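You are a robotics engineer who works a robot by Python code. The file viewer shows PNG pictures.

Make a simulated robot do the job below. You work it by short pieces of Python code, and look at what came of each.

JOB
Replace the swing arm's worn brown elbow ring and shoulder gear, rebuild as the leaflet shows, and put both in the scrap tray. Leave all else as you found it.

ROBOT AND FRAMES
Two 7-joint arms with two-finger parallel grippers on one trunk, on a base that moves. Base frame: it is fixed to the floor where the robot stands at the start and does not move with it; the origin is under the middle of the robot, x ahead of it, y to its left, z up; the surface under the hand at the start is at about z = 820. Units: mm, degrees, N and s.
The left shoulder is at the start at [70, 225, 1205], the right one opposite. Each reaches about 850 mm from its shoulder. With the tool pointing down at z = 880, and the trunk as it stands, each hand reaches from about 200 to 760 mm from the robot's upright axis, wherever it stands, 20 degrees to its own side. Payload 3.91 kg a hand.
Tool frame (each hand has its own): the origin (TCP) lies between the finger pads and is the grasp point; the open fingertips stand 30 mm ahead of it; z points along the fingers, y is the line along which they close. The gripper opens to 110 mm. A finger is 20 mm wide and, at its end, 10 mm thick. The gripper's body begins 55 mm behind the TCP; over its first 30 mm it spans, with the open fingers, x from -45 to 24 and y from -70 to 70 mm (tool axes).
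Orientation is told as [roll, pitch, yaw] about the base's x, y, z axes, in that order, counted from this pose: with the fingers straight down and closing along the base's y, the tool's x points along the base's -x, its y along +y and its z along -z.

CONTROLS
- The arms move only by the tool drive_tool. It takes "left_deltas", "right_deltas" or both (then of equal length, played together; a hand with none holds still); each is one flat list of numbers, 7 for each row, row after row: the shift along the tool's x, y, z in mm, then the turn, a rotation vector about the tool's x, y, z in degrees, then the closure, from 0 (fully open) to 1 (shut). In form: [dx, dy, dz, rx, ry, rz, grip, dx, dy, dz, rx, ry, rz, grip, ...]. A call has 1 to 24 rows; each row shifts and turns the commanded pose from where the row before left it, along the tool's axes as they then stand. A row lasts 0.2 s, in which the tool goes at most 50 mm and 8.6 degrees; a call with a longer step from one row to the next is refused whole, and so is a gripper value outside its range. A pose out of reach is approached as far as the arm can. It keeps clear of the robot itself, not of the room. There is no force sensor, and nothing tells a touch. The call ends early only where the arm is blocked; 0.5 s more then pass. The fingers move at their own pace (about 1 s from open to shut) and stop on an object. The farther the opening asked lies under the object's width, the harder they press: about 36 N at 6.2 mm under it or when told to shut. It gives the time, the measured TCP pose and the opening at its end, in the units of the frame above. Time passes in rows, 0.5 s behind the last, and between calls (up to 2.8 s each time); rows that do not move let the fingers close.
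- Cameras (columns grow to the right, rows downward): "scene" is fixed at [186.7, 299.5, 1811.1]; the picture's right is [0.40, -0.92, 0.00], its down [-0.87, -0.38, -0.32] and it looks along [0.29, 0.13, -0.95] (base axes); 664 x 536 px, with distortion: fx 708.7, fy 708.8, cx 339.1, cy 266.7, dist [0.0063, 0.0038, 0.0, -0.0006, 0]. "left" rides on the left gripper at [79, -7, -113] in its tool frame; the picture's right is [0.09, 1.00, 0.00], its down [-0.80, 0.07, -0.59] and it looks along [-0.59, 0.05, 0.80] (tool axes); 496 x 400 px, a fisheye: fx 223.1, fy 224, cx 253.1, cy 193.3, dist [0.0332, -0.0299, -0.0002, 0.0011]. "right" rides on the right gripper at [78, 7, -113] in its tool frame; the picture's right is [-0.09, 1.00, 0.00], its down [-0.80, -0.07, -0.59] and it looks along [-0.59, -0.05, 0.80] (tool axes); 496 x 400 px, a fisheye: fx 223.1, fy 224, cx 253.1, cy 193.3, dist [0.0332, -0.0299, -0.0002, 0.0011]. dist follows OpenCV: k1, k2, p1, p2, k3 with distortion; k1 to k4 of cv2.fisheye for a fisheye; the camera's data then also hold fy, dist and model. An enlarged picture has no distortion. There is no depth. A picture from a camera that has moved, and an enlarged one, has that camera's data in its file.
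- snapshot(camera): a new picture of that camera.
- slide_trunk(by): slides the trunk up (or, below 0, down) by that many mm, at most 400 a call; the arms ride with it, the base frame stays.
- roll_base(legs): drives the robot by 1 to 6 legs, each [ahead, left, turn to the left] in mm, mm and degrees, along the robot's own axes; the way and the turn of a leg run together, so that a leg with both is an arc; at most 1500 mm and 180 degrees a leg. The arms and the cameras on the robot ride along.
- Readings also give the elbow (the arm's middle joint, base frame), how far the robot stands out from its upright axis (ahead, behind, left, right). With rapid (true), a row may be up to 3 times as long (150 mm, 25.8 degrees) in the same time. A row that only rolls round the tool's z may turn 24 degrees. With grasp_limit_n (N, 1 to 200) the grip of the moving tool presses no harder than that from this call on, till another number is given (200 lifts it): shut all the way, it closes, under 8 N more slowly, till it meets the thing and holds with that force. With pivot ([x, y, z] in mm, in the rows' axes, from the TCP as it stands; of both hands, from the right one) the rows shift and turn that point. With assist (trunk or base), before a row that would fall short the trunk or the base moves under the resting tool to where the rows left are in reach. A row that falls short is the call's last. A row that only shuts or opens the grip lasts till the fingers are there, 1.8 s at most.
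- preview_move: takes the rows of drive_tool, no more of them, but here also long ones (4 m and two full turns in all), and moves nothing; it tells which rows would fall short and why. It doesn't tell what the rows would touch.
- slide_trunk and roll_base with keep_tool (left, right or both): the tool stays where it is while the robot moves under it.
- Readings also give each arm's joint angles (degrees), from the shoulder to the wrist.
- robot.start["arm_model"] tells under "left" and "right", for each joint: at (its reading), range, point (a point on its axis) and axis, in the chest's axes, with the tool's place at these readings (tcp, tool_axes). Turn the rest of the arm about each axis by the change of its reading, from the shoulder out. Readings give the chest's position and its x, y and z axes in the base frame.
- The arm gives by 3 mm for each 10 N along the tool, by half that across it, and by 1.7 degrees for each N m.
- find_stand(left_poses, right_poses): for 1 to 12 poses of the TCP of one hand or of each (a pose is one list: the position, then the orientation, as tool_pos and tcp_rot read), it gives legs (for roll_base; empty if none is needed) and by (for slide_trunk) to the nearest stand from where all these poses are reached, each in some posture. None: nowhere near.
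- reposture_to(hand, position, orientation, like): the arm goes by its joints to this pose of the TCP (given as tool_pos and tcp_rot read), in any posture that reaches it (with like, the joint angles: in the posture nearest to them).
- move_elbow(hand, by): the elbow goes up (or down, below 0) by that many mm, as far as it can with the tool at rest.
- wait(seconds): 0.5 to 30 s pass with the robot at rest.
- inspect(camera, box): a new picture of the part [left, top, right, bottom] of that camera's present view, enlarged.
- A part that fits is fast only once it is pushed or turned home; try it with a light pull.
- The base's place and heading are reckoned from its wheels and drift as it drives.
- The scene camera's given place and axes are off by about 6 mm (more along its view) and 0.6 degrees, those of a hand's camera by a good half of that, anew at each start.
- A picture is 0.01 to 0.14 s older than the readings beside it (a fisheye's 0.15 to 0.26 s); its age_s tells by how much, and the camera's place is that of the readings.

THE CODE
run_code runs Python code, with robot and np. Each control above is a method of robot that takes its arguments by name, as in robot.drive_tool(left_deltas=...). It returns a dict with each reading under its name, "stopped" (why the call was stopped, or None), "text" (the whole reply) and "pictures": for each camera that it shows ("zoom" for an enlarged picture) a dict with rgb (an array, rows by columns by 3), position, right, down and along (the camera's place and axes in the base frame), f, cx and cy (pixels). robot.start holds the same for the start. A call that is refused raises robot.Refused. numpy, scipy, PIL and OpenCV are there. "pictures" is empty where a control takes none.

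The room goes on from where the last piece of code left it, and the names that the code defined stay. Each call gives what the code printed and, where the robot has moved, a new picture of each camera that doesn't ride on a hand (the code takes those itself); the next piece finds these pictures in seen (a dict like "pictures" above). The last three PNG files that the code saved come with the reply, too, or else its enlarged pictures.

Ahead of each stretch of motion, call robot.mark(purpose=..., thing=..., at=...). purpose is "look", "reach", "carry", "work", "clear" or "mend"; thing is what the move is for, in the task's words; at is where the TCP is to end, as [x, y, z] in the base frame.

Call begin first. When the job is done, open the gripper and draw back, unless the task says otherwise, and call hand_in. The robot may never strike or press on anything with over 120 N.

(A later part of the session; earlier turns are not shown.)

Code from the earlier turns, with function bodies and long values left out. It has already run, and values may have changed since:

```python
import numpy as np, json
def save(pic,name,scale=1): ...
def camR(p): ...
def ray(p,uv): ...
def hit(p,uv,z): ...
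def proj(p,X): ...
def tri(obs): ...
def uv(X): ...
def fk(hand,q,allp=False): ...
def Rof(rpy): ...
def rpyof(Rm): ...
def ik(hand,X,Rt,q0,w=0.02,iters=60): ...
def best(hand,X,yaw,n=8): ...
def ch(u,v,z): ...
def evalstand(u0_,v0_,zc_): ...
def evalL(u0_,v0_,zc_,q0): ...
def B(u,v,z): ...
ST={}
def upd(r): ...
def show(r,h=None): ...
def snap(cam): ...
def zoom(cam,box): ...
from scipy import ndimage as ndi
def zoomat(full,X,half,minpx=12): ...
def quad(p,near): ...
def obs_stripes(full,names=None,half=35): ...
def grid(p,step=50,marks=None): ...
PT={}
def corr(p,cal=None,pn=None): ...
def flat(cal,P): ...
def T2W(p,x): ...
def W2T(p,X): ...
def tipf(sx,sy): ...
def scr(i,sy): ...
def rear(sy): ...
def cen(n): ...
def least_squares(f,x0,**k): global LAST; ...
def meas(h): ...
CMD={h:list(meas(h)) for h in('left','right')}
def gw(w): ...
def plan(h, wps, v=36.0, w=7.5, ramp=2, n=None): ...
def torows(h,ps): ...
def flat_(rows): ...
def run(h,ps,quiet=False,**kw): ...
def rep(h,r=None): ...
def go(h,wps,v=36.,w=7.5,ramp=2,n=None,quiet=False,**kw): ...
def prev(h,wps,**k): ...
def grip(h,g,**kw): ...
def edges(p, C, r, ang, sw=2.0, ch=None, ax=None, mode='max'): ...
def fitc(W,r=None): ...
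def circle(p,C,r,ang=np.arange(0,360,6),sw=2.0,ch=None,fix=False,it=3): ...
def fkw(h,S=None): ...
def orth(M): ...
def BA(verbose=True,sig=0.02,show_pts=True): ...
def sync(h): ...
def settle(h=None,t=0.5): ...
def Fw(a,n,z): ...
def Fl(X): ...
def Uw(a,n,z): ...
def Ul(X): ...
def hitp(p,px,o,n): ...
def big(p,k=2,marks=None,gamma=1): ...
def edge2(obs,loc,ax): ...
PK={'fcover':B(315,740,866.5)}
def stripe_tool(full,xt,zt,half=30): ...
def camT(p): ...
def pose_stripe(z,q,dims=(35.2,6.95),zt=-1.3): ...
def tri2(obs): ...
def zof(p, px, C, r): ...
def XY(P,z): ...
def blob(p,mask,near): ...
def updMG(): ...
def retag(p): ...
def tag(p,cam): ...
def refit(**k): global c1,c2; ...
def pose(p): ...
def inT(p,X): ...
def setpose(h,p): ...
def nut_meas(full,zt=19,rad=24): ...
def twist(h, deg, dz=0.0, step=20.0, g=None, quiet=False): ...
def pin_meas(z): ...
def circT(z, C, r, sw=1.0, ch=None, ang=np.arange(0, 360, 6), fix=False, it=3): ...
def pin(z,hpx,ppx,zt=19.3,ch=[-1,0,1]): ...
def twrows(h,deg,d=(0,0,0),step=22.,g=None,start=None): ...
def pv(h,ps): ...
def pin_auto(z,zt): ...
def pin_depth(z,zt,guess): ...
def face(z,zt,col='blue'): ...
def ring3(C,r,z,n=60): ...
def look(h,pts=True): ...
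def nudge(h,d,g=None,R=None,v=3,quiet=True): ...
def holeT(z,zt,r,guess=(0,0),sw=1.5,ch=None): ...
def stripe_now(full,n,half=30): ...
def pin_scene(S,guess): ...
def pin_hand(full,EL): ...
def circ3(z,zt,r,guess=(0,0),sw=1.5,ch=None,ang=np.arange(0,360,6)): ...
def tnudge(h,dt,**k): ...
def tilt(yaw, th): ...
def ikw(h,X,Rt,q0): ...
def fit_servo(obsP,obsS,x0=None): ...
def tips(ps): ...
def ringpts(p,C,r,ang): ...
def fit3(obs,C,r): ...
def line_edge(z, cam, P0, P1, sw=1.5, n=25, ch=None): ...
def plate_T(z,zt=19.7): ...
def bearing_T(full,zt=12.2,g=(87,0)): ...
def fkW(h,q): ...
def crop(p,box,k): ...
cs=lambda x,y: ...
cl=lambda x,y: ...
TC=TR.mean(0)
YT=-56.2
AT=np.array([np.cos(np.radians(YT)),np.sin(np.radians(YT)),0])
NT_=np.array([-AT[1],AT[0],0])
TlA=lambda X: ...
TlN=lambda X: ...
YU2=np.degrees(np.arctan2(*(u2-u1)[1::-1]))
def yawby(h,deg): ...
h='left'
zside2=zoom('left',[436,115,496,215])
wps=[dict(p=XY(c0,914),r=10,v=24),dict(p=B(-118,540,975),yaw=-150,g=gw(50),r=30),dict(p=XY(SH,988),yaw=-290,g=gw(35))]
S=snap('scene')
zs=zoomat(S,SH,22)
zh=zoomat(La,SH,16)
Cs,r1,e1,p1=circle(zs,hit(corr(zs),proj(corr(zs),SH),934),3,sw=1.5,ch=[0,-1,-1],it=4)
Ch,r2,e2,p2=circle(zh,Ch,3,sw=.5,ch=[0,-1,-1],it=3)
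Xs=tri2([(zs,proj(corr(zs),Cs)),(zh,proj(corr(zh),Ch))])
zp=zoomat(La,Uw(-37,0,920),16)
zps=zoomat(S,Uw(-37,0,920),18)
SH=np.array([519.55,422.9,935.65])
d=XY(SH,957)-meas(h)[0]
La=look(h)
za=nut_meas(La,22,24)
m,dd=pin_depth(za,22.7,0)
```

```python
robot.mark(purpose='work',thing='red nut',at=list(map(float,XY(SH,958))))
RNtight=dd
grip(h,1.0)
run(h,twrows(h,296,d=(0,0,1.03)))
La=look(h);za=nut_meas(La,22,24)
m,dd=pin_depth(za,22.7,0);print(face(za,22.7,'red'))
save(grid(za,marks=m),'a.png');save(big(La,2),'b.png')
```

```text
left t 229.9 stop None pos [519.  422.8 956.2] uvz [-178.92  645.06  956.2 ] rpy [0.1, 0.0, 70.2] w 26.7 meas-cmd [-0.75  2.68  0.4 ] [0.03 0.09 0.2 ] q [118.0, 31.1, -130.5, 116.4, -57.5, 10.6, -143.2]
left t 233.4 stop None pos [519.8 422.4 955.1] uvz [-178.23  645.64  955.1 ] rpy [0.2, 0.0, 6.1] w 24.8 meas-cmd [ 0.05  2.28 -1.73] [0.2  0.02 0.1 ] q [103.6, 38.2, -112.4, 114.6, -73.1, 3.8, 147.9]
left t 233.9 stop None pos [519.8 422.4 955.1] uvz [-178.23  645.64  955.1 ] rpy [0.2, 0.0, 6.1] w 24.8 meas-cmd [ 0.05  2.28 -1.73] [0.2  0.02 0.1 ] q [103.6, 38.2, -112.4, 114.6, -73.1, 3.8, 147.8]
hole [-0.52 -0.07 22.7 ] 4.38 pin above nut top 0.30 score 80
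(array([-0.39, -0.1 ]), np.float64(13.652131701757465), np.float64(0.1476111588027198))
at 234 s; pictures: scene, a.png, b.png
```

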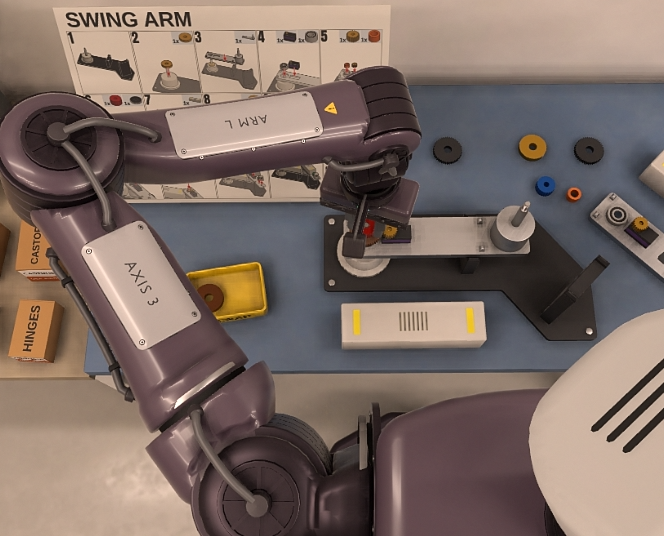

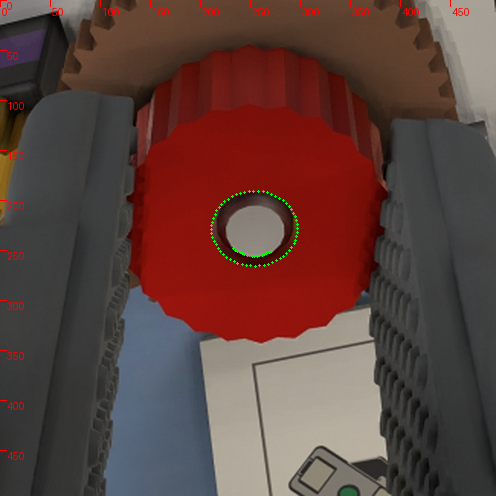

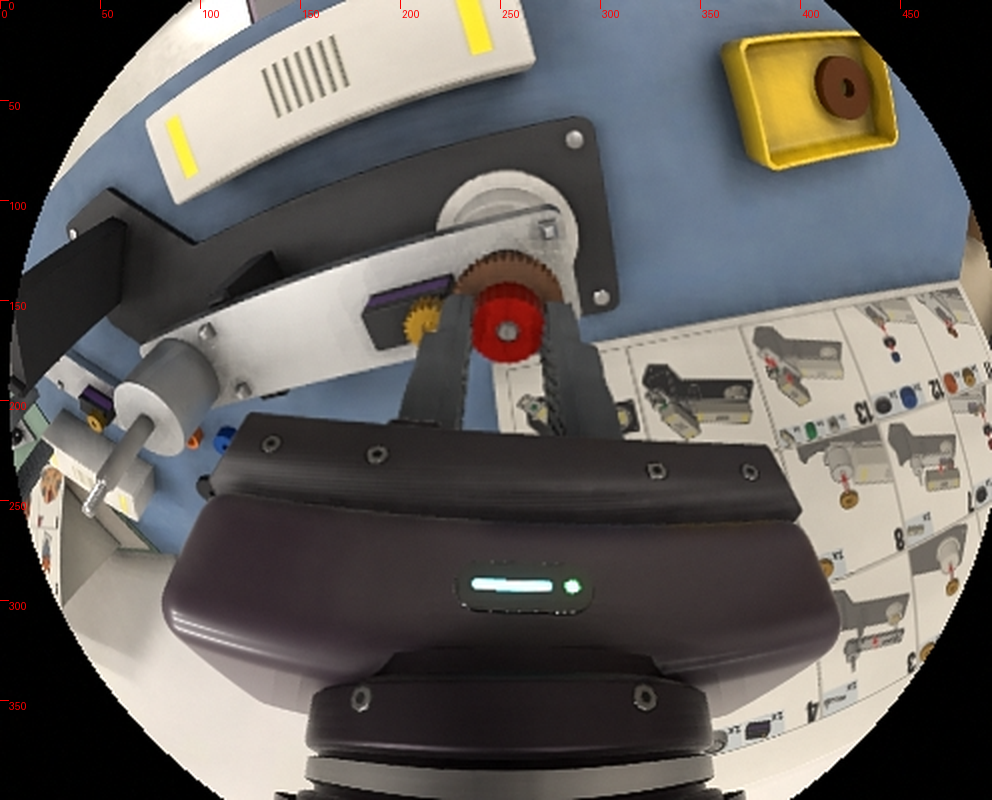

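```python
def chk(h,zt=22.7):
    Lx=snap(h);zx=nut_meas(Lx,22,24);m,dd=pin_depth(zx,zt,0);return Lx,zx,m,dd
for k in range(3):
    grip(h,gw(35),quiet=True)
    run(h,twrows(h,-296))
    Lx,zx,m,dd=chk(h)
    H=pin_auto(zx,22.7)[0]
    if np.hypot(*H[:2])>2.0: print('off centre');break
    grip(h,1.0,quiet=True)
    r=run(h,twrows(h,296,d=(0,0,1.03)))
    Lx,zx,m,dd=chk(h)
    if r['stopped']: break
save(grid(zx,marks=m),'a.png');save(big(Lx,2),'b.png')
```

```text
left t 238.1 stop None pos [520.9 421.8 956.7] uvz [-177.24  646.4   956.7 ] rpy [0.0, -0.1, 70.2] w 35.1 meas-cmd [ 1.15  1.68 -0.13] [ 0.09 -0.03  0.2 ] q [117.7, 31.1, -130.0, 116.2, -57.9, 10.4, -143.2]
hole [-0.62  1.67 22.7 ] 4.36 pin above nut top 0.30 score 84
left t 242.5 stop None pos [518.  422.1 958.4] uvz [-178.68  643.87  958.4 ] rpy [0.2, 0.1, 6.6] w 26.5 meas-cmd [-1.75  1.98  0.54] [0.19 0.12 0.6 ] q [105.7, 37.5, -114.8, 114.7, -71.3, 5.1, 148.8]
hole [-0.79 -0.1  22.7 ] 4.37 pin above nut top -0.70 score 72
left t 246.8 stop None pos [521.4 420.6 958.8] uvz [-175.94  646.38  958.8 ] rpy [0.2, -0.1, 70.2] w 35.0 meas-cmd [1.65 0.48 0.94] [0.16 0.15 0.2 ] q [118.1, 30.9, -130.3, 116.3, -57.8, 10.9, -143.0]
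hole [ 0.22  1.19 22.7 ] 4.32 pin above nut top -0.80 score 86
left t 251.0 stop None pos [519.8 422.1 960. ] uvz [-177.95  645.52  960.  ] rpy [0.0, 0.0, 6.5] w 25.3 meas-cmd [0.05 1.98 1.11] [0.  0.  0.5] q [105.1, 37.9, -113.7, 114.8, -72.1, 4.7, 148.5]
hole [ 0.64 -0.15 22.7 ] 4.34 pin above nut top -1.80 score 74
left t 255.6 stop None pos [519.3 421.2 959.4] uvz [-177.33  644.7   959.4 ] rpy [-0.1, 0.1, 70.4] w 35.0 meas-cmd [-0.45  1.08  0.51] [-0.13 -0.06  0.4 ] q [117.3, 32.1, -128.8, 116.6, -59.1, 10.3, -143.3]
hole [-0.61  0.72 22.7 ] 4.33 pin above nut top -1.80 score 75
left t 259.9 stop None pos [518.2 421.9 959.8] uvz [-178.41  643.97  959.8 ] rpy [0.1, 0.3, 6.5] w 26.7 meas-cmd [-1.55  1.78 -0.12] [0.07 0.31 0.5 ] q [105.8, 37.6, -114.2, 114.8, -72.0, 5.5, 148.7]
hole [-0.89 -0.13 22.7 ] 4.36 pin above nut top -2.80 score 62
at 260 s; pictures: scene, a.png, b.png
```

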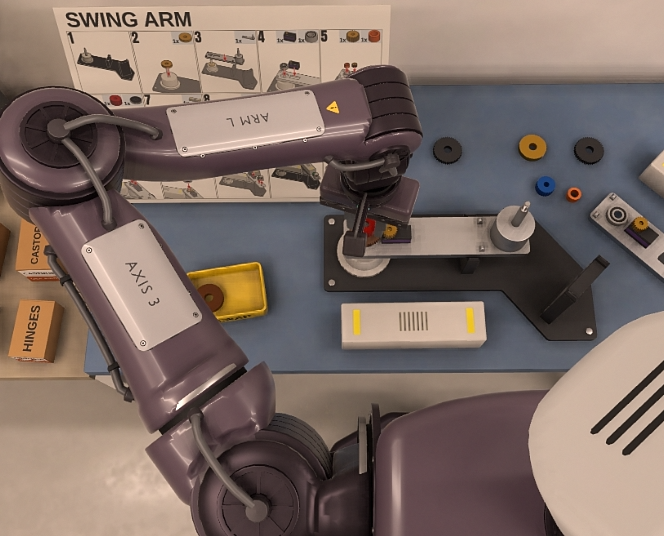

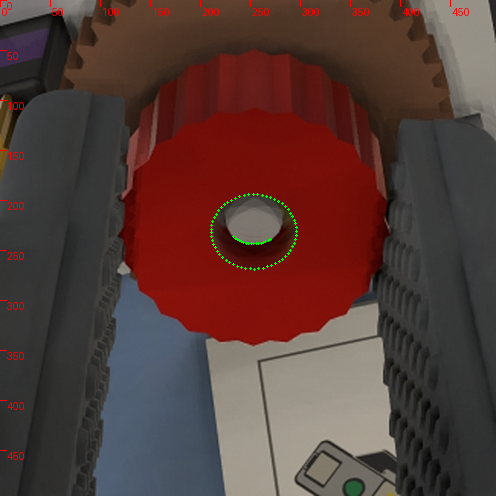

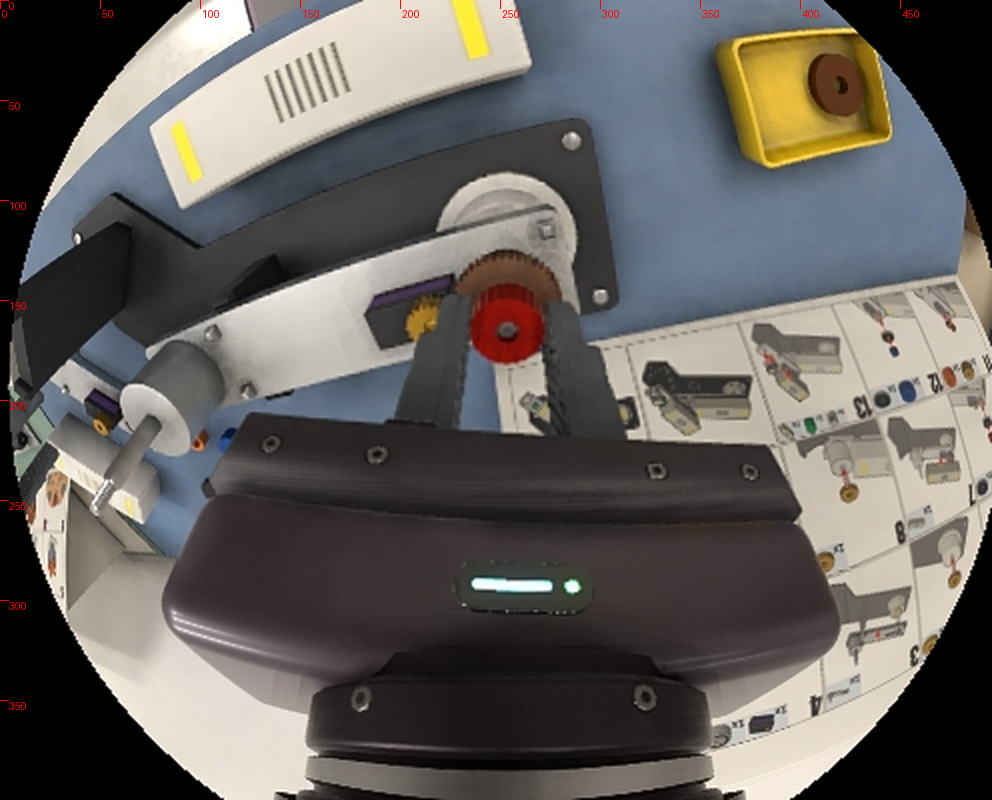

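```python
grip(h,gw(35),quiet=True)
run(h,twrows(h,-298))
Lx,zx,m,dd=chk(h)
grip(h,1.0,quiet=True)
r=run(h,twrows(h,304,d=(0,0,3.6)))
Lx,zx,m,dd=chk(h)
save(grid(zx,marks=m),'a.png');save(big(Lx,2),'b.png')
```

```text
left t 264.2 stop None pos [520.1 421.2 960.4] uvz [-177.01  645.43  960.4 ] rpy [0.1, -0.1, 68.2] w 34.8 meas-cmd [0.35 1.08 0.48] [0.13 0.06 0.2 ] q [117.8, 31.6, -129.2, 116.6, -58.9, 10.7, -145.2]
hole [ 0.66  0.13 22.7 ] 4.53 pin above nut top -0.25 score 75
left t 268.8 stop None pos [520.3 422.  966.6] uvz [-177.66  645.93  966.6 ] rpy [0.1, 0.0, 12.0] w 24.7 meas-cmd [0.55 1.88 3.08] [ 0.1   0.02 -0.  ] q [106.1, 37.8, -113.7, 115.1, -72.4, 5.6, 154.4]
hole [ 3.74  0.88 22.7 ] 4.06 pin above nut top -8.20 score 23
at 269 s; pictures: scene, a.png, b.png
```

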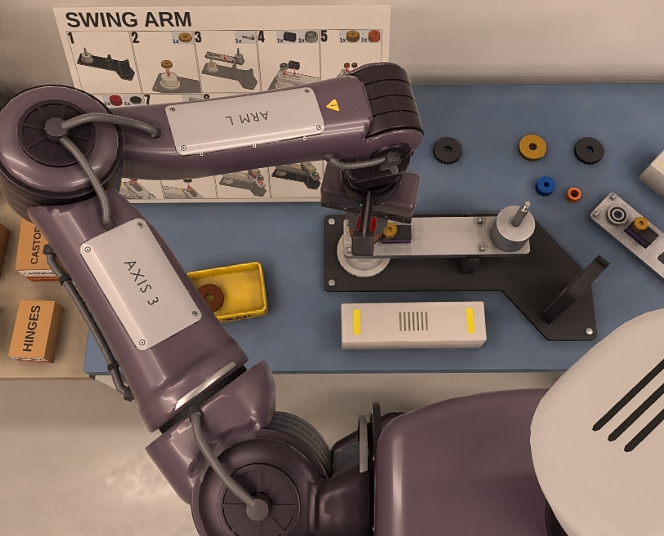

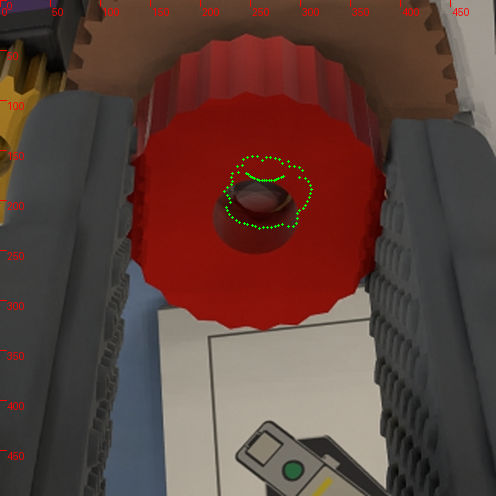

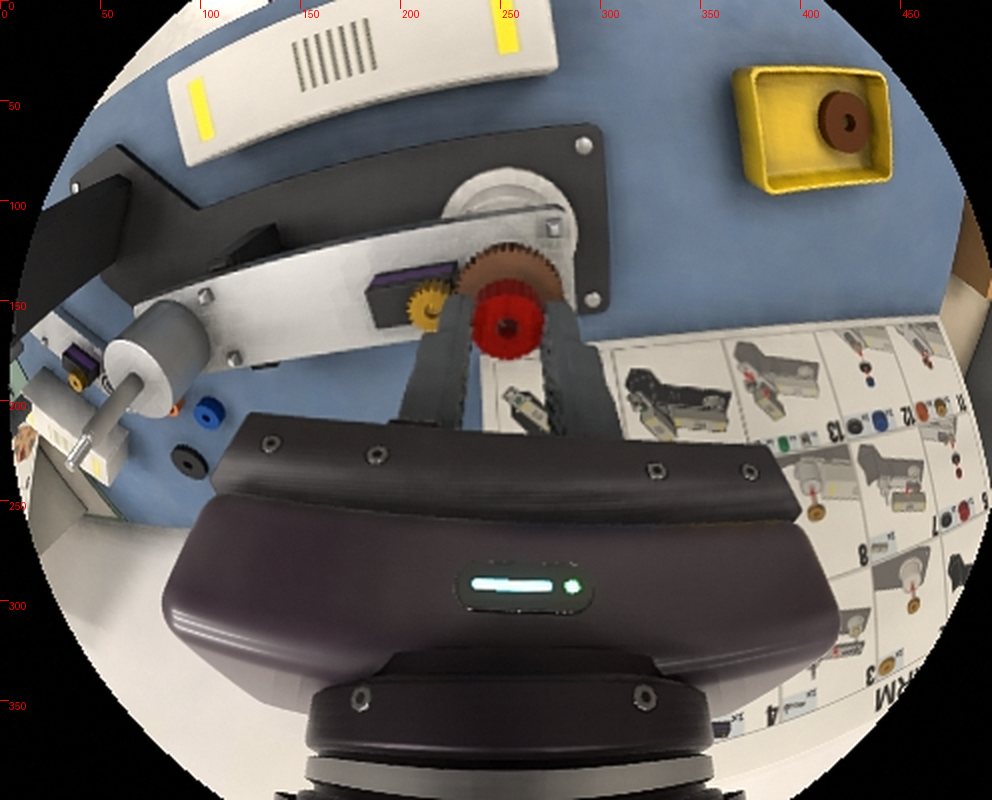

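```python
H,rh,e,o1=circT(zx,hit(camT(zx),[255,218],22.7),4.4,.6);print(H,rh,e,face(zx,22.7,'red'))
RNfree=[meas(h),[a.copy() for a in CMD[h]]]
PK['rnut']=B(-280,660,857)
robot.mark(purpose='carry',thing='red nut',at=list(map(float,PK['rnut'])))
c0=CMD[h][0].copy()
nudge(h,[0,0,7],v=4,quiet=False)
Lx=snap(h);zx=nut_meas(Lx,22,30);save(grid(zx),'a.png');print(face(zx,22.7,'red'))
```

```text
[ 0.92 -0.17 22.7 ] 4.328457315612379 0.011567717836879154 (array([ 0.98, -0.2 ]), np.float64(13.48288700399165), np.float64(0.1518680701617301))
left t 269.7 stop None pos [520.9 422.2 971.2] uvz [-177.6   646.56  971.2 ] rpy [0.2, 0.1, 12.0] w 24.7 meas-cmd [1.15 2.08 0.68] [ 0.17  0.14 -0.  ] q [106.6, 37.8, -113.2, 115.2, -73.1, 6.3, 154.5]
(array([ 1.03, -0.24]), np.float64(13.438696704439147), np.float64(0.15129771436197537))
at 270 s; pictures: scene, a.png
```

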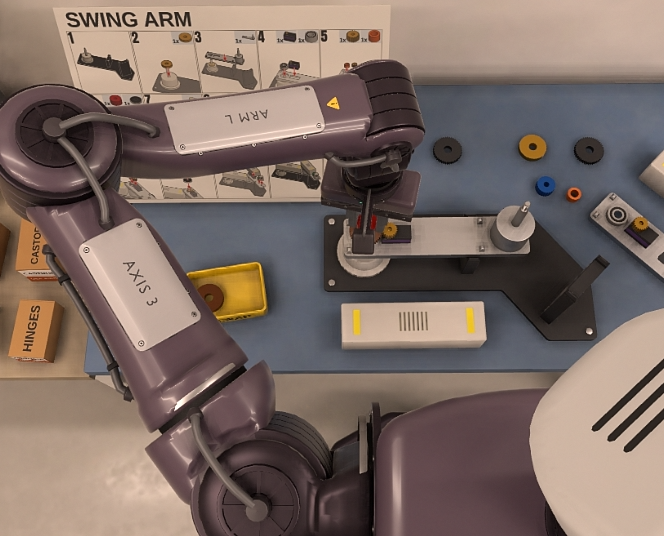

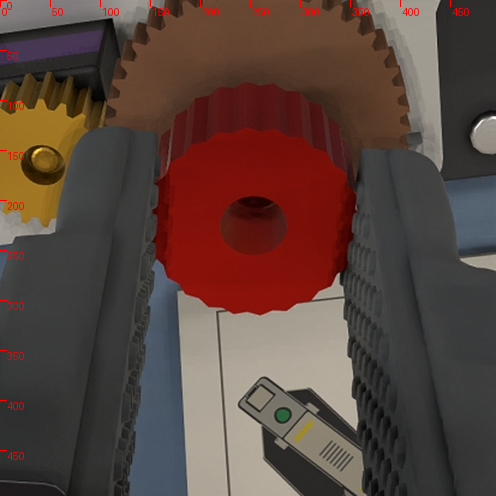

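```python
PK['rnut']=B(-280,660,858.5)
c0=CMD[h][0].copy()
wps=[dict(p=XY(c0,992),r=8,v=12),dict(p=XY(PK['rnut'],975),yaw=-45,r=45),dict(p=XY(PK['rnut'],905),yaw=YU2),dict(p=XY(PK['rnut'],864),v=24)]
prev(h,wps)
go(h,wps)
Lx=look(h);zx=nut_meas(Lx,22,30);save(grid(zx),'a.png');print(face(zx,24.5,'red'))
```

```text
16 rows: every row is in reach
left t 273.6 stop None pos [492.2 522.3 865.1] uvz [-280.81  660.46  865.1 ] rpy [0.0, 0.2, -65.1] w 24.7 meas-cmd [0.1  0.92 1.1 ] [0.18 0.08 0.05] q [98.2, 49.4, -124.8, 106.7, -61.1, -2.9, 56.6]
left t 274.1 stop None pos [492.3 522.1 865.4] uvz [-280.58  660.47  865.4 ] rpy [0.0, 0.2, -65.1] w 24.7 meas-cmd [0.2  0.72 1.4 ] [0.18 0.08 0.05] q [98.2, 49.4, -124.8, 106.7, -61.2, -2.9, 56.7]
(array([-0.04, -0.16]), np.float64(13.516054987635233), np.float64(0.14529190829105598))
at 274 s; pictures: scene, a.png
```

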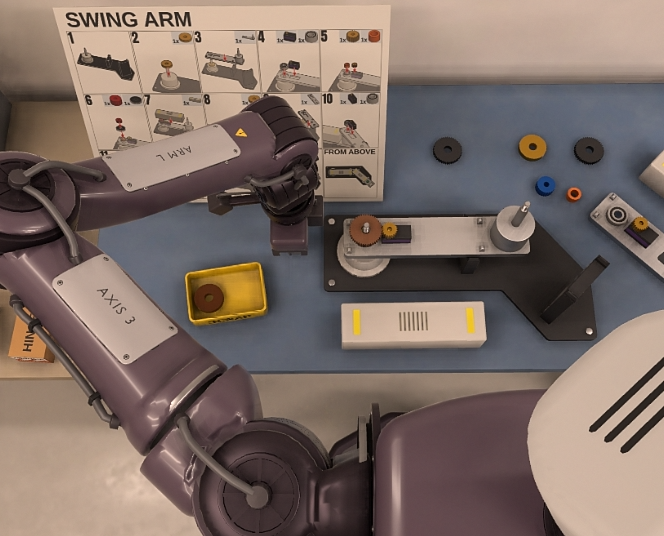

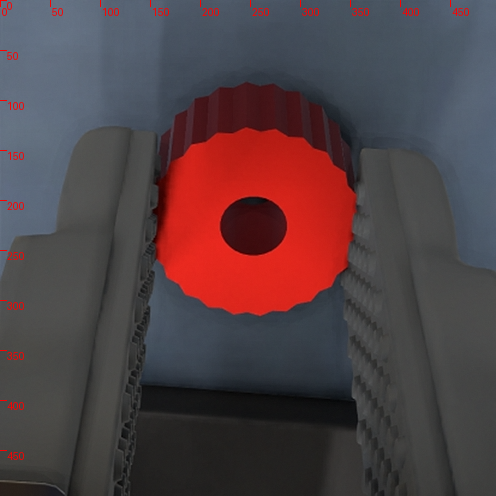

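```python
S=snap('scene');zs=zoomat(S,SH,14);Cs,r1,e1,p1=circle(zs,SH,3,sw=1.2,ch=[-1,0,0],it=4);print('pin',Cs,r1,e1)
nudge(h,[0,0,-7],v=4)
robot.mark(purpose='clear',thing='red nut',at=list(map(float,XY(PK['rnut'],890))))
grip(h,gw(42))
PK['rnut_cmd']=[a.copy() for a in CMD[h]];PK['rnut_meas']=meas(h)
Lx=snap(h);zx=nut_meas(Lx,24,30);print(face(zx,24.5,'red'))
robot.mark(purpose='reach',thing='worn brown gear',at=list(map(float,XY(SH,943))))
c0=CMD[h][0].copy()
wps=[dict(p=XY(c0,890),v=24),dict(p=XY(c0,985),r=40,g=gw(50)),dict(p=XY(SH,985)+[0,-1.5,0],r=15,g=gw(56)),dict(p=XY(SH,958)+[0,-1.5,0],v=20)]
go(h,wps)
Lx=look(h);zx=nut_meas(Lx,36,34);save(grid(zx),'a.png');save(big(Lx,2),'b.png')
```

```text
pin [519.51 422.36 935.65] 2.956513644898279 0.01800658142854883
left t 275.7 stop None pos [492.2 522.6 857.8] uvz [-281.08  660.58  857.8 ] rpy [-0.1, 0.2, -65.1] w 41.9 meas-cmd [0.1  1.22 0.8 ] [0.14 0.17 0.05] q [97.2, 49.0, -124.9, 105.9, -60.4, -3.3, 56.4]
(array([ 0.18, -0.08]), np.float64(13.52770548852385), np.float64(0.14414697569249046))
left t 278.4 stop None pos [521.1 421.5 962.2] uvz [-176.88  646.47  962.2 ] rpy [-0.1, 0.2, -65.0] w 55.9 meas-cmd [1.55 0.1  4.2 ] [0.14 0.17 0.15] q [107.9, 36.8, -116.8, 114.8, -69.8, 6.4, 77.6]
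left t 278.9 stop None pos [521.3 421.6 962.3] uvz [-176.89  646.69  962.3 ] rpy [-0.1, 0.2, -65.0] w 55.9 meas-cmd [1.75 0.2  4.3 ] [0.14 0.17 0.15] q [107.9, 36.8, -116.8, 114.8, -69.8, 6.5, 77.6]
at 279 s; pictures: scene, a.png, b.png
```

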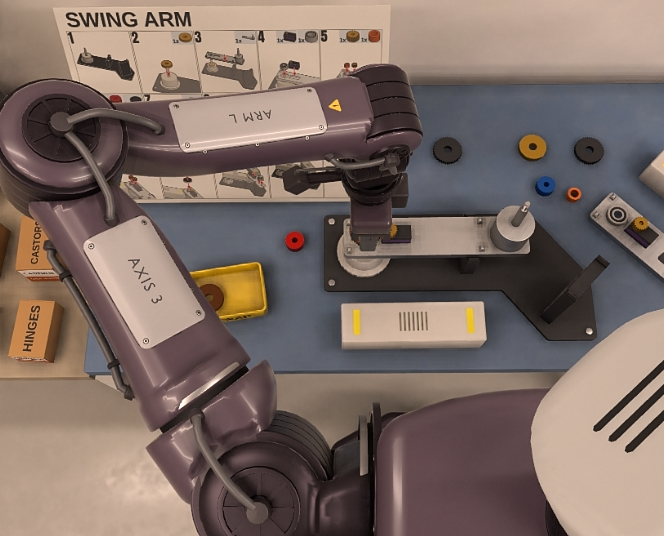

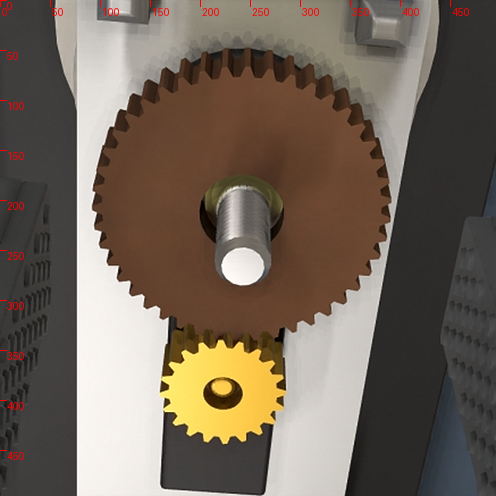

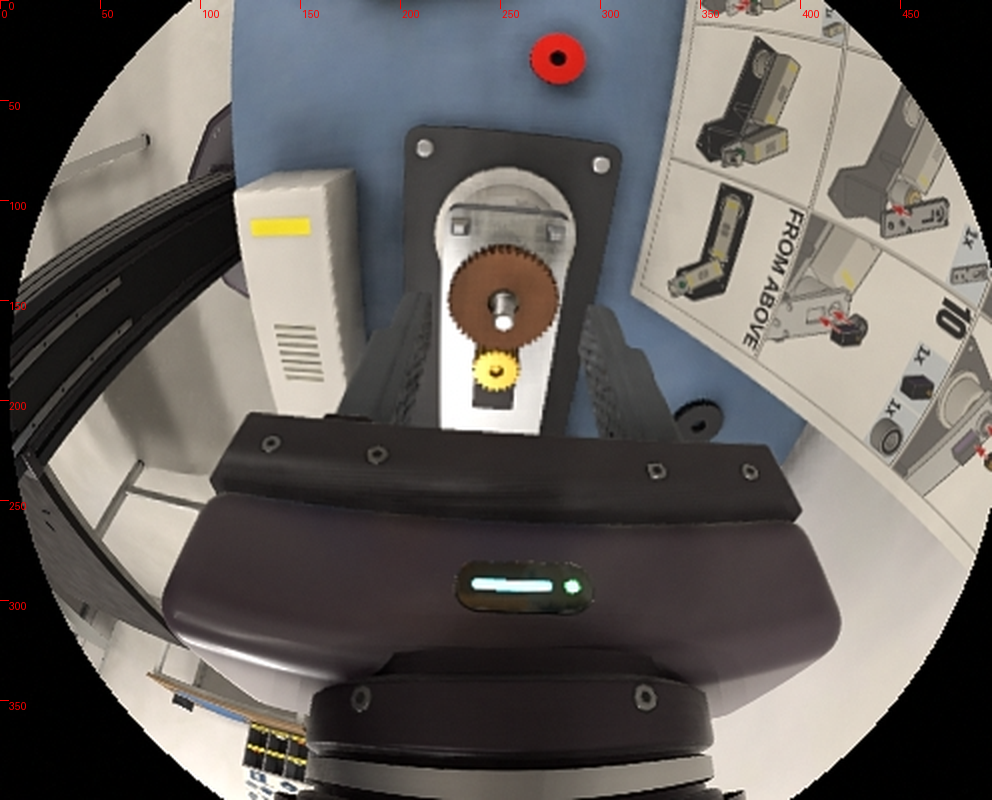

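```python
zx2=nut_meas(Lx,34,14);c=camT(zx2)
Pt,rp,ep,o1=circT(zx2,hit(camT(zx),[242,266],26.6),3,.6,ch=[-1,-1,-1],it=4);print('pin top',Pt,rp,ep)
Hg,rg,eg,o2=circT(zx2,hit(camT(zx),[242,213],42.6),6.35,.8,ang=np.r_[-120:121:6],it=4);print('gear hole',Hg,rg,eg)
save(grid(zx2,marks=np.r_[o1,o2]),'a.png')
print(T2W(Lx,Pt),T2W(Lx,Hg))
```

```text
pin top [ 0.89 -1.62 26.6 ] 2.95789135483689 0.016370392672765854
gear hole [ 0.8  -1.88 42.6 ] 6.287931400109789 0.1022530795904828
[519.95 421.4  935.89] [519.71 421.21 919.89]
at 279 s; pictures: a.png
```

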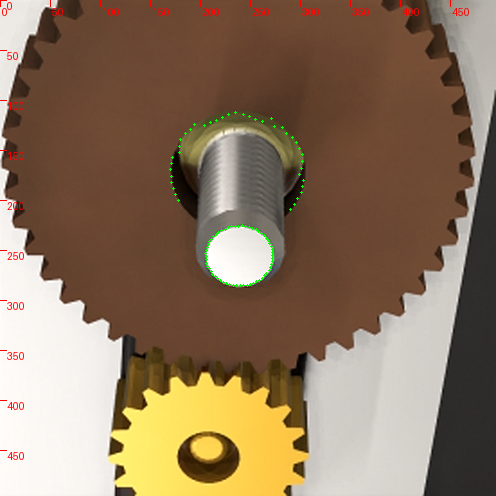

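```python
tnudge(h,[0.85,-1.7,19.3],v=7,quiet=False)
Lx=snap(h);zx2=nut_meas(Lx,16,18)
Pt,rp,ep,o1=circT(zx2,[0,0,7.3],3,1.6,ch=[-1,-1,-1],it=4);print('pin top',Pt,rp,ep)
Hg,rg,eg,o2=circT(zx2,[Pt[0],Pt[1],23.3],6.35,.8,ang=np.r_[-120:121:6],it=4);print('gear hole',Hg,rg,eg)
save(grid(zx2,marks=np.r_[o1,o2]),'a.png');save(big(Lx,2),'b.png')
```

```text
left t 279.9 stop None pos [518.9 423.8 940.2] uvz [-179.87  645.37  940.2 ] rpy [-0.1, 0.2, -65.0] w 55.9 meas-cmd [1.25 2.34 1.5 ] [0.14 0.17 0.15] q [105.3, 36.5, -118.0, 114.0, -68.0, 3.7, 77.1]
pin top [-0.6   0.41  7.3 ] 2.952570388828017 0.014783825474874002
gear hole [-1.21  0.16 23.3 ] 6.138693186615793 0.16792270781545593
at 280 s; pictures: scene, a.png, b.png
```

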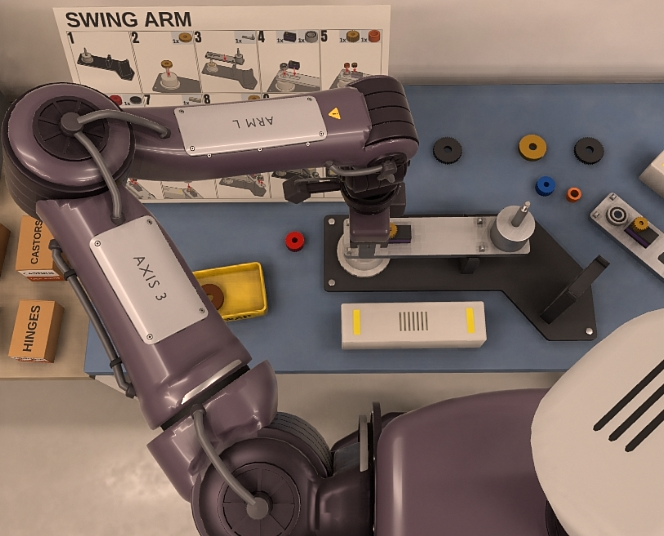

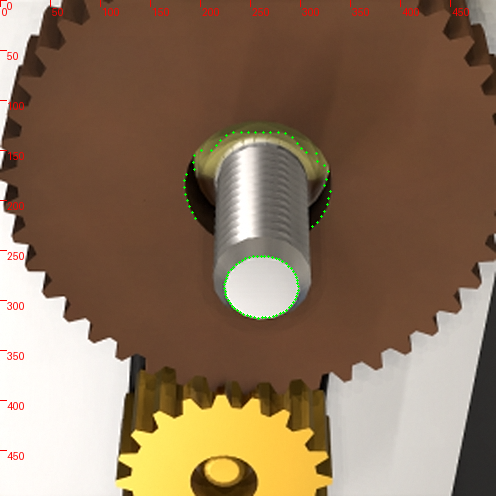

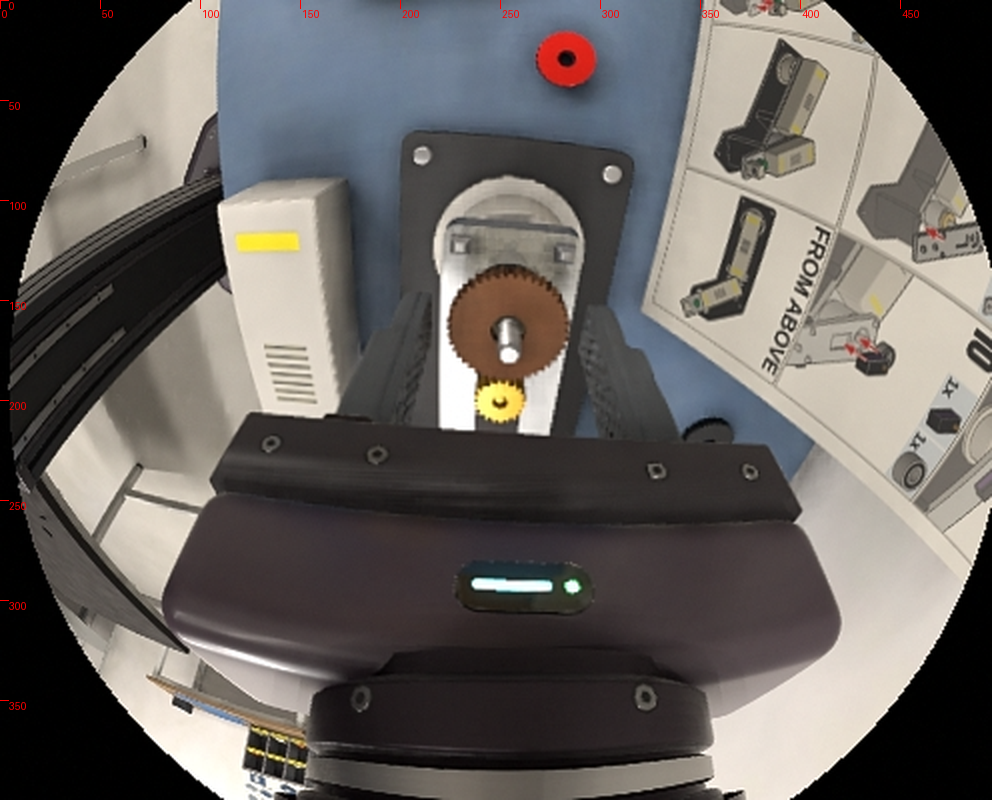

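```python
grip(h,1.0)
Lg=snap(h);zg0=nut_meas(Lg,16,18);SGseat=[meas(h),[a.copy() for a in CMD[h]]]
TG=XY(TC+24*AT+1.3*NT_,855);print(TG,uv(TG),YT)
robot.mark(purpose='carry',thing='worn brown gear',at=list(map(float,TG)))
c0=CMD[h][0].copy()
go(h,[dict(p=c0+[0,0,14])],v=5,ramp=1.5)
Lx=snap(h);zx=nut_meas(Lx,24,40);save(grid(zg0),'a.png');save(grid(zx),'b.png')
S=snap('scene');save(grid(zoomat(S,XY(TC,835),70)),'c.png')
```

```text
left t 281.2 stop None pos [518.7 422.3 941.7] uvz [-178.58  644.59  941.7 ] rpy [0.1, 0.0, -64.9] w 41.5 meas-cmd [1.05 0.84 3.  ] [ 0.04 -0.09  0.25] q [105.4, 37.0, -118.0, 114.6, -67.9, 3.2, 77.1]
[391.18 557.29 855.  ] [-353.4   581.98  855.  ] -56.2
left t 282.5 stop None pos [518.6 422.9 955.3] uvz [-179.17  644.74  955.3 ] rpy [0.0, 0.0, -64.9] w 41.5 meas-cmd [0.95 1.44 2.6 ] [0.   0.   0.25] q [106.8, 37.4, -116.8, 115.2, -69.5, 5.0, 77.4]
at 283 s; pictures: scene, a.png, b.png, c.png
```

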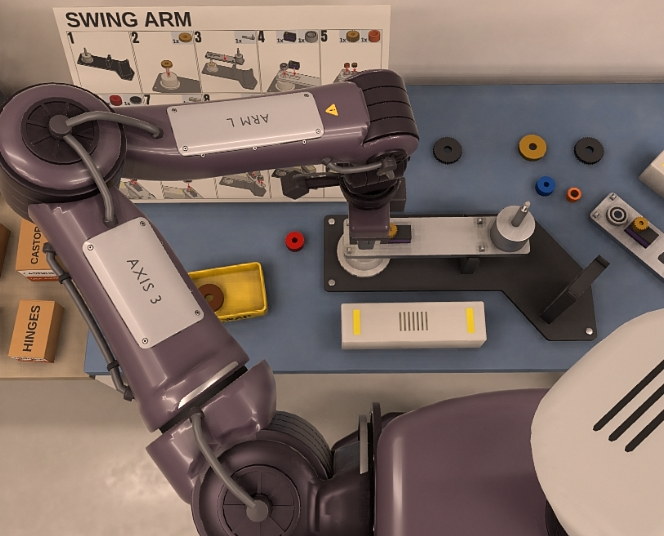

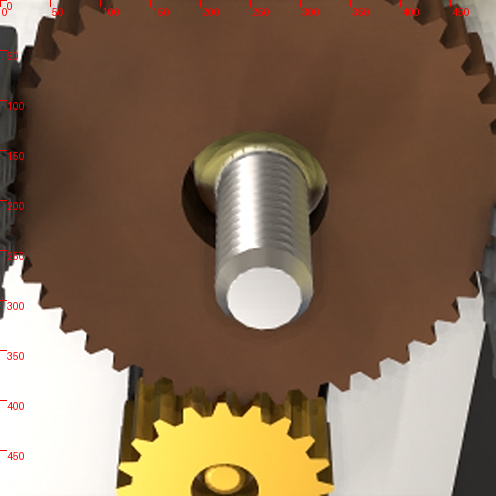

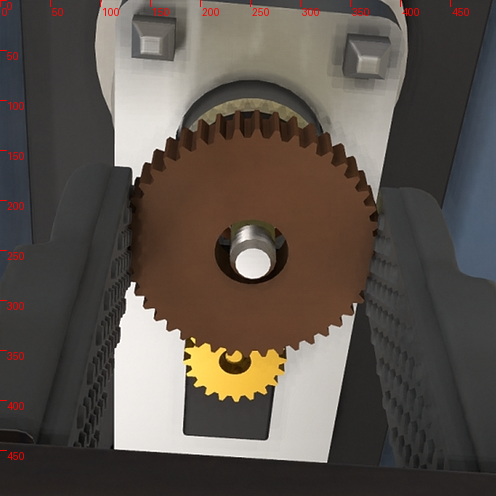

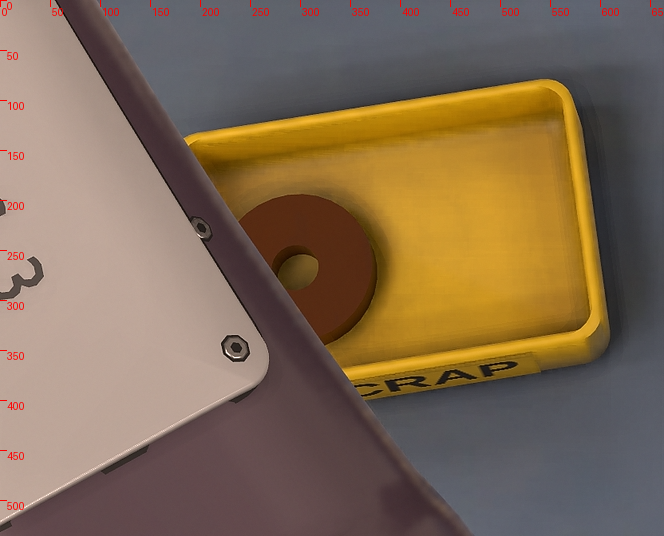

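```python
c0=CMD[h][0].copy()
wps=[dict(p=XY(c0,984),r=10,v=14),dict(p=XY(TG,975),yaw=YT,r=60),dict(p=XY(TG,884),v=28)]
go(h,wps)
Lx=look(h);zx=nut_meas(Lx,40,75);
c=camT(zx)
P=[XY(TC+a*AT+b*NT_,848) for a in(-52,0,52) for b in(-35,35)]
save(grid(zx,marks=proj(corr(zx),P)),'a.png');print(meas(h)[0]-TG)
```

```text
left t 285.6 stop None pos [390.1 559.3 885.3] uvz [-355.68  581.8   885.3 ] rpy [0.2, -0.2, -56.4] w 41.5 meas-cmd [-1.08  2.01  1.3 ] [-0.06 -0.28 -0.2 ] q [102.0, 74.1, -125.6, 121.3, -67.2, -9.5, 54.7]
left t 286.1 stop None pos [390.1 559.3 885.2] uvz [-355.68  581.8   885.2 ] rpy [0.2, -0.2, -56.4] w 41.5 meas-cmd [-1.08  2.01  1.2 ] [-0.06 -0.28 -0.2 ] q [102.0, 74.1, -125.6, 121.3, -67.2, -9.5, 54.8]
[-1.08  2.01 30.2 ]
at 286 s; pictures: scene, a.png
```

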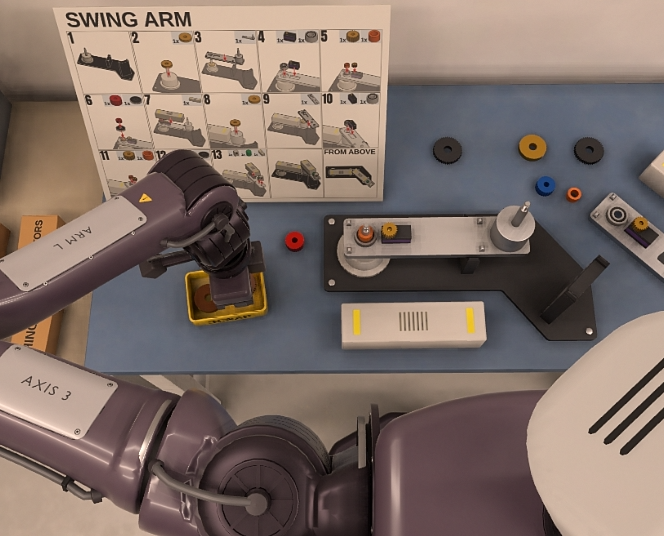

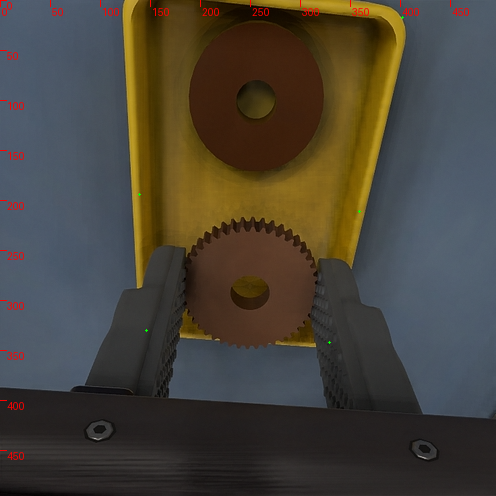

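```python
zy=nut_meas(Lx,37,48);c=camT(zy)
im=zy['rgb'].astype(float)
for x0 in (25,35):
    ys=np.arange(-48,48,.25);px=proj(c,np.c_[x0+0*ys,ys,37.2+0*ys])
    v=np.stack([ndi.map_coordinates(im[...,j],[px[:,1],px[:,0]],order=1) for j in range(3)],1)
    yel=(v[:,0]-v[:,2]>25);print(x0,ys[yel].min(),ys[yel].max())
xs=np.arange(-45,0,.25);px=proj(c,np.c_[xs,0*xs+19,37.2+0*xs]);v=np.stack([ndi.map_coordinates(im[...,j],[px[:,1],px[:,0]],order=1) for j in range(3)],1);yel=(v[:,0]-v[:,2]>25);print(xs[yel].min())
P=[[a,b,37.2] for a in (-28,0,25,35) for b in(-35,35)]
save(big(zy,2,proj(c,P),.7),'a.png')
print(holeT(zy,22,6.35)[:3])
```

```text
25 -39.5 34.75
35 -39.5 34.75
-31.0
(array([-0.74, -0.15, 22.  ]), np.float64(6.34363450431816), np.float64(0.021830604646965845))
at 286 s; pictures: a.png
```

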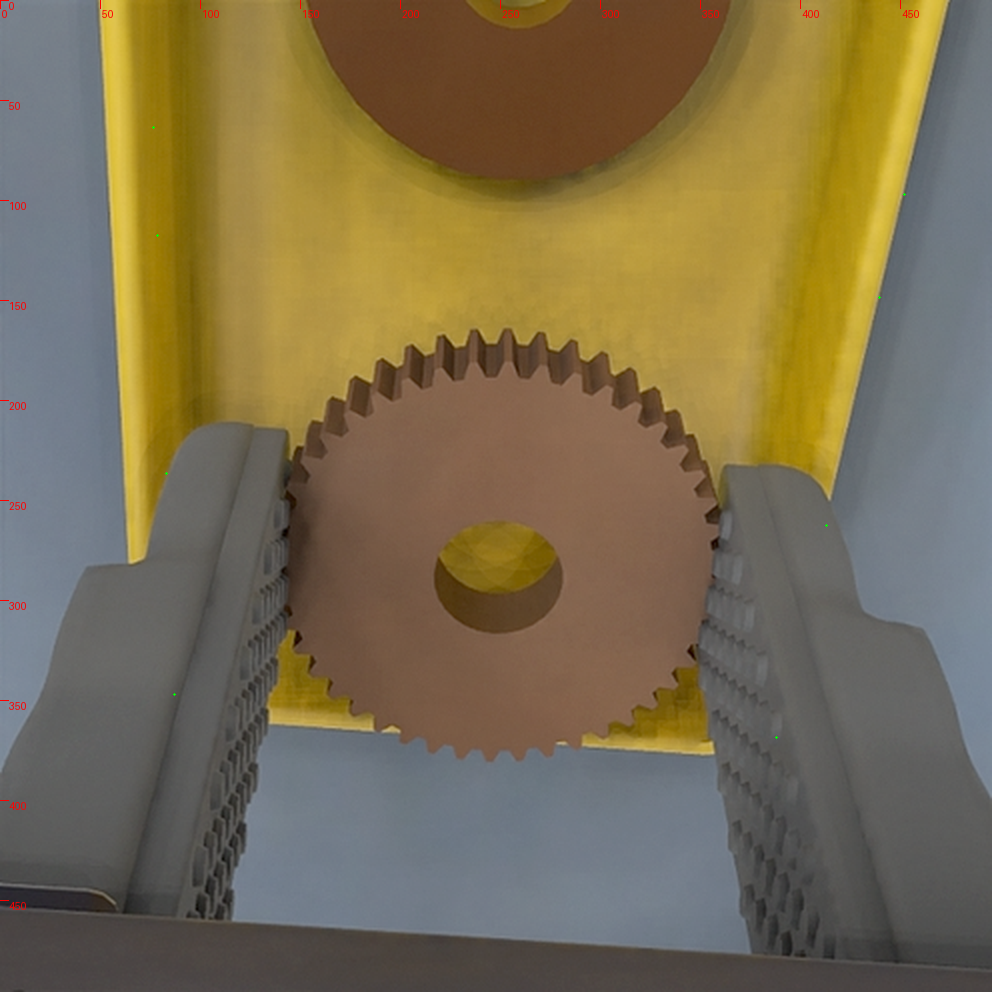

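```python
c0=CMD[h][0].copy();dy=CMD[h][1]@np.array([0.8,-2.4,0])
go(h,[dict(p=c0+dy+[0,0,-6],r=3),dict(p=c0+dy+[0,0,-30.8])],v=9,ramp=1.5)
Lx=snap(h);zy=nut_meas(Lx,20,48);save(big(zy,1.5,None,.7),'a.png')
```

```text
left t 287.3 stop None pos [390.4 560.  854.1] uvz [-356.2   582.35  854.1 ] rpy [0.1, -0.1, -56.4] w 41.5 meas-cmd [1.66 3.39 0.9 ] [-0.03 -0.14 -0.2 ] q [91.8, 72.8, -121.6, 117.7, -62.6, -13.0, 52.0]
at 287 s; pictures: scene, a.png
```

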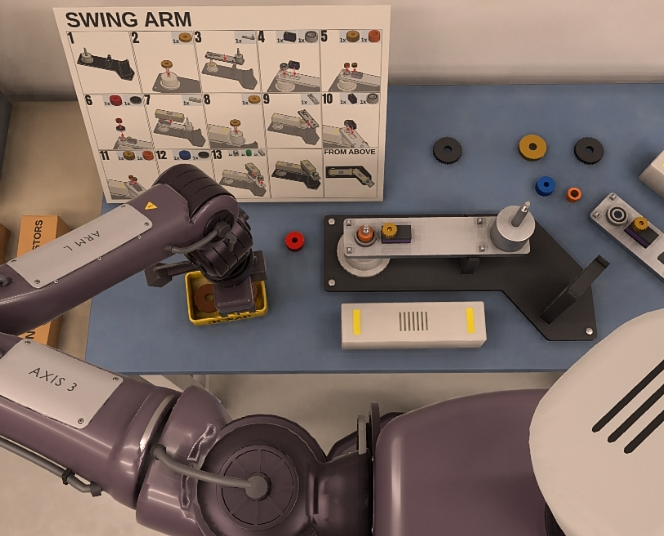

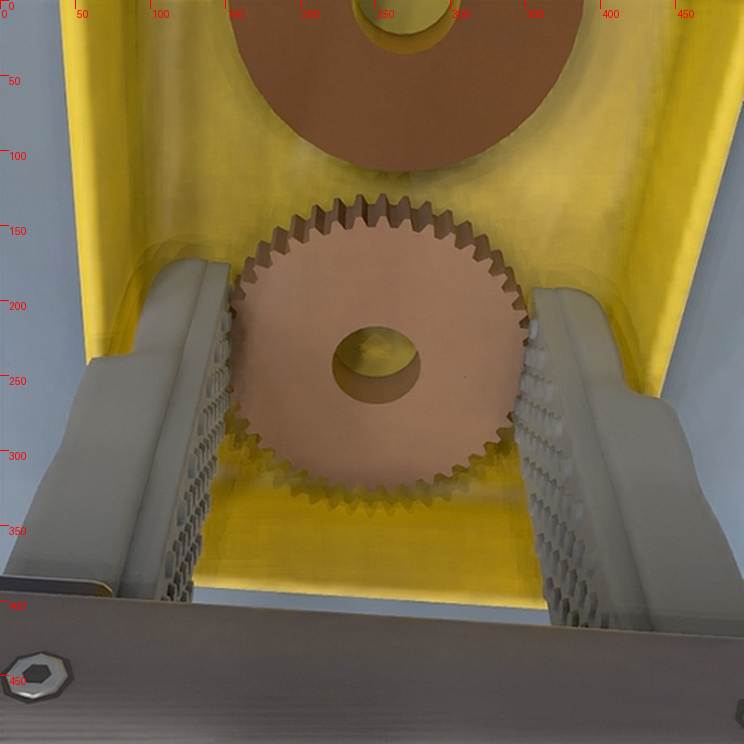

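```python
robot.mark(purpose='clear',thing='worn brown gear',at=list(map(float,XY(TG,895))))
grip(h,gw(46))
S=snap('scene');zs=zoomat(S,PT['gear'],30);Cg,rg,eg,og=circle(zs,XY(PT['gear'],828),6.35,sw=1.5,it=4);print(Cg,rg,eg)
c0=CMD[h][0].copy();NG=XY(Cg,828)
wps=[dict(p=XY(c0,892),v=14),dict(p=B(-335,590,995),r=50,g=gw(50)),dict(p=B(-75,680,995),yaw=-32,r=70,g=gw(56)),dict(p=XY(NG,915),yaw=-20,r=25),dict(p=XY(NG,870),v=24)]
prev(h,wps)
ps=plan(h,wps);q=np.array(ST['left_joint angles'])
for p_ in ps[::2]+ps[-1:]:
    o=ikw(h,p_[0],p_[1],q);q=o[0];A=np.array(ST['chest axes']).T;print(uv(p_[0]).round(),q.round(),uv(A@o[3]+np.array(ST['chest position'])).round())
```

```text
left t 288.1 stop None pos [388.9 558.8 855.3] uvz [-355.7  580.5  855.3] rpy [0.1, -0.1, -56.4] w 46.3 meas-cmd [0.16 2.19 2.1 ] [-0.03 -0.14 -0.2 ] q [91.9, 72.7, -121.6, 117.9, -62.7, -13.0, 52.2]
[727.87 371.28 828.  ] 6.352385462813871 0.016514558647465538
21 rows: every row is in reach
[-354.  579.  857.] [ 68.  75. -94. 117. -69. -16.  50.] [-547.  393. 1220.]
[-354.  579.  881.] [ 71.  76. -93. 119. -73. -14.  52.] [-549.  388. 1228.]
[-346.  584.  934.] [  88.   76. -100.  124.  -80.   -7.   57.] [-550.  391. 1251.]
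[-312.  598.  991.] [ 110.   69. -114.  127.  -82.    3.   68.] [-535.  422. 1295.]
[-245.  621.  995.] [ 113.   53. -117.  123.  -76.    7.   87.] [-489.  485. 1326.]
[-178.  644.  995.] [ 112.   38. -116.  116.  -72.   10.  102.] [-430.  534. 1344.]
[-112.  670.  993.] [ 110.   24. -115.  106.  -69.   14.  112.] [-365.  567. 1348.]
[-69. 720. 971.] [ 104.   13. -114.   88.  -70.   15.  113.] [-310.  589. 1323.]
[-55. 781. 936.] [  96.    4. -113.   64.  -72.   15.  105.] [-264.  599. 1279.]
[-48. 816. 894.] [  86.   -5. -110.   41.  -74.   13.   95.] [-218.  595. 1231.]
[-48. 816. 870.] [  82.   -6. -108.   36.  -73.    9.   91.] [-210.  591. 1211.]
[-48. 816. 870.] [  82.   -6. -107.   36.  -74.    9.   91.] [-210.  591. 1211.]
at 288 s; pictures: scene, 696_zoom.png
```

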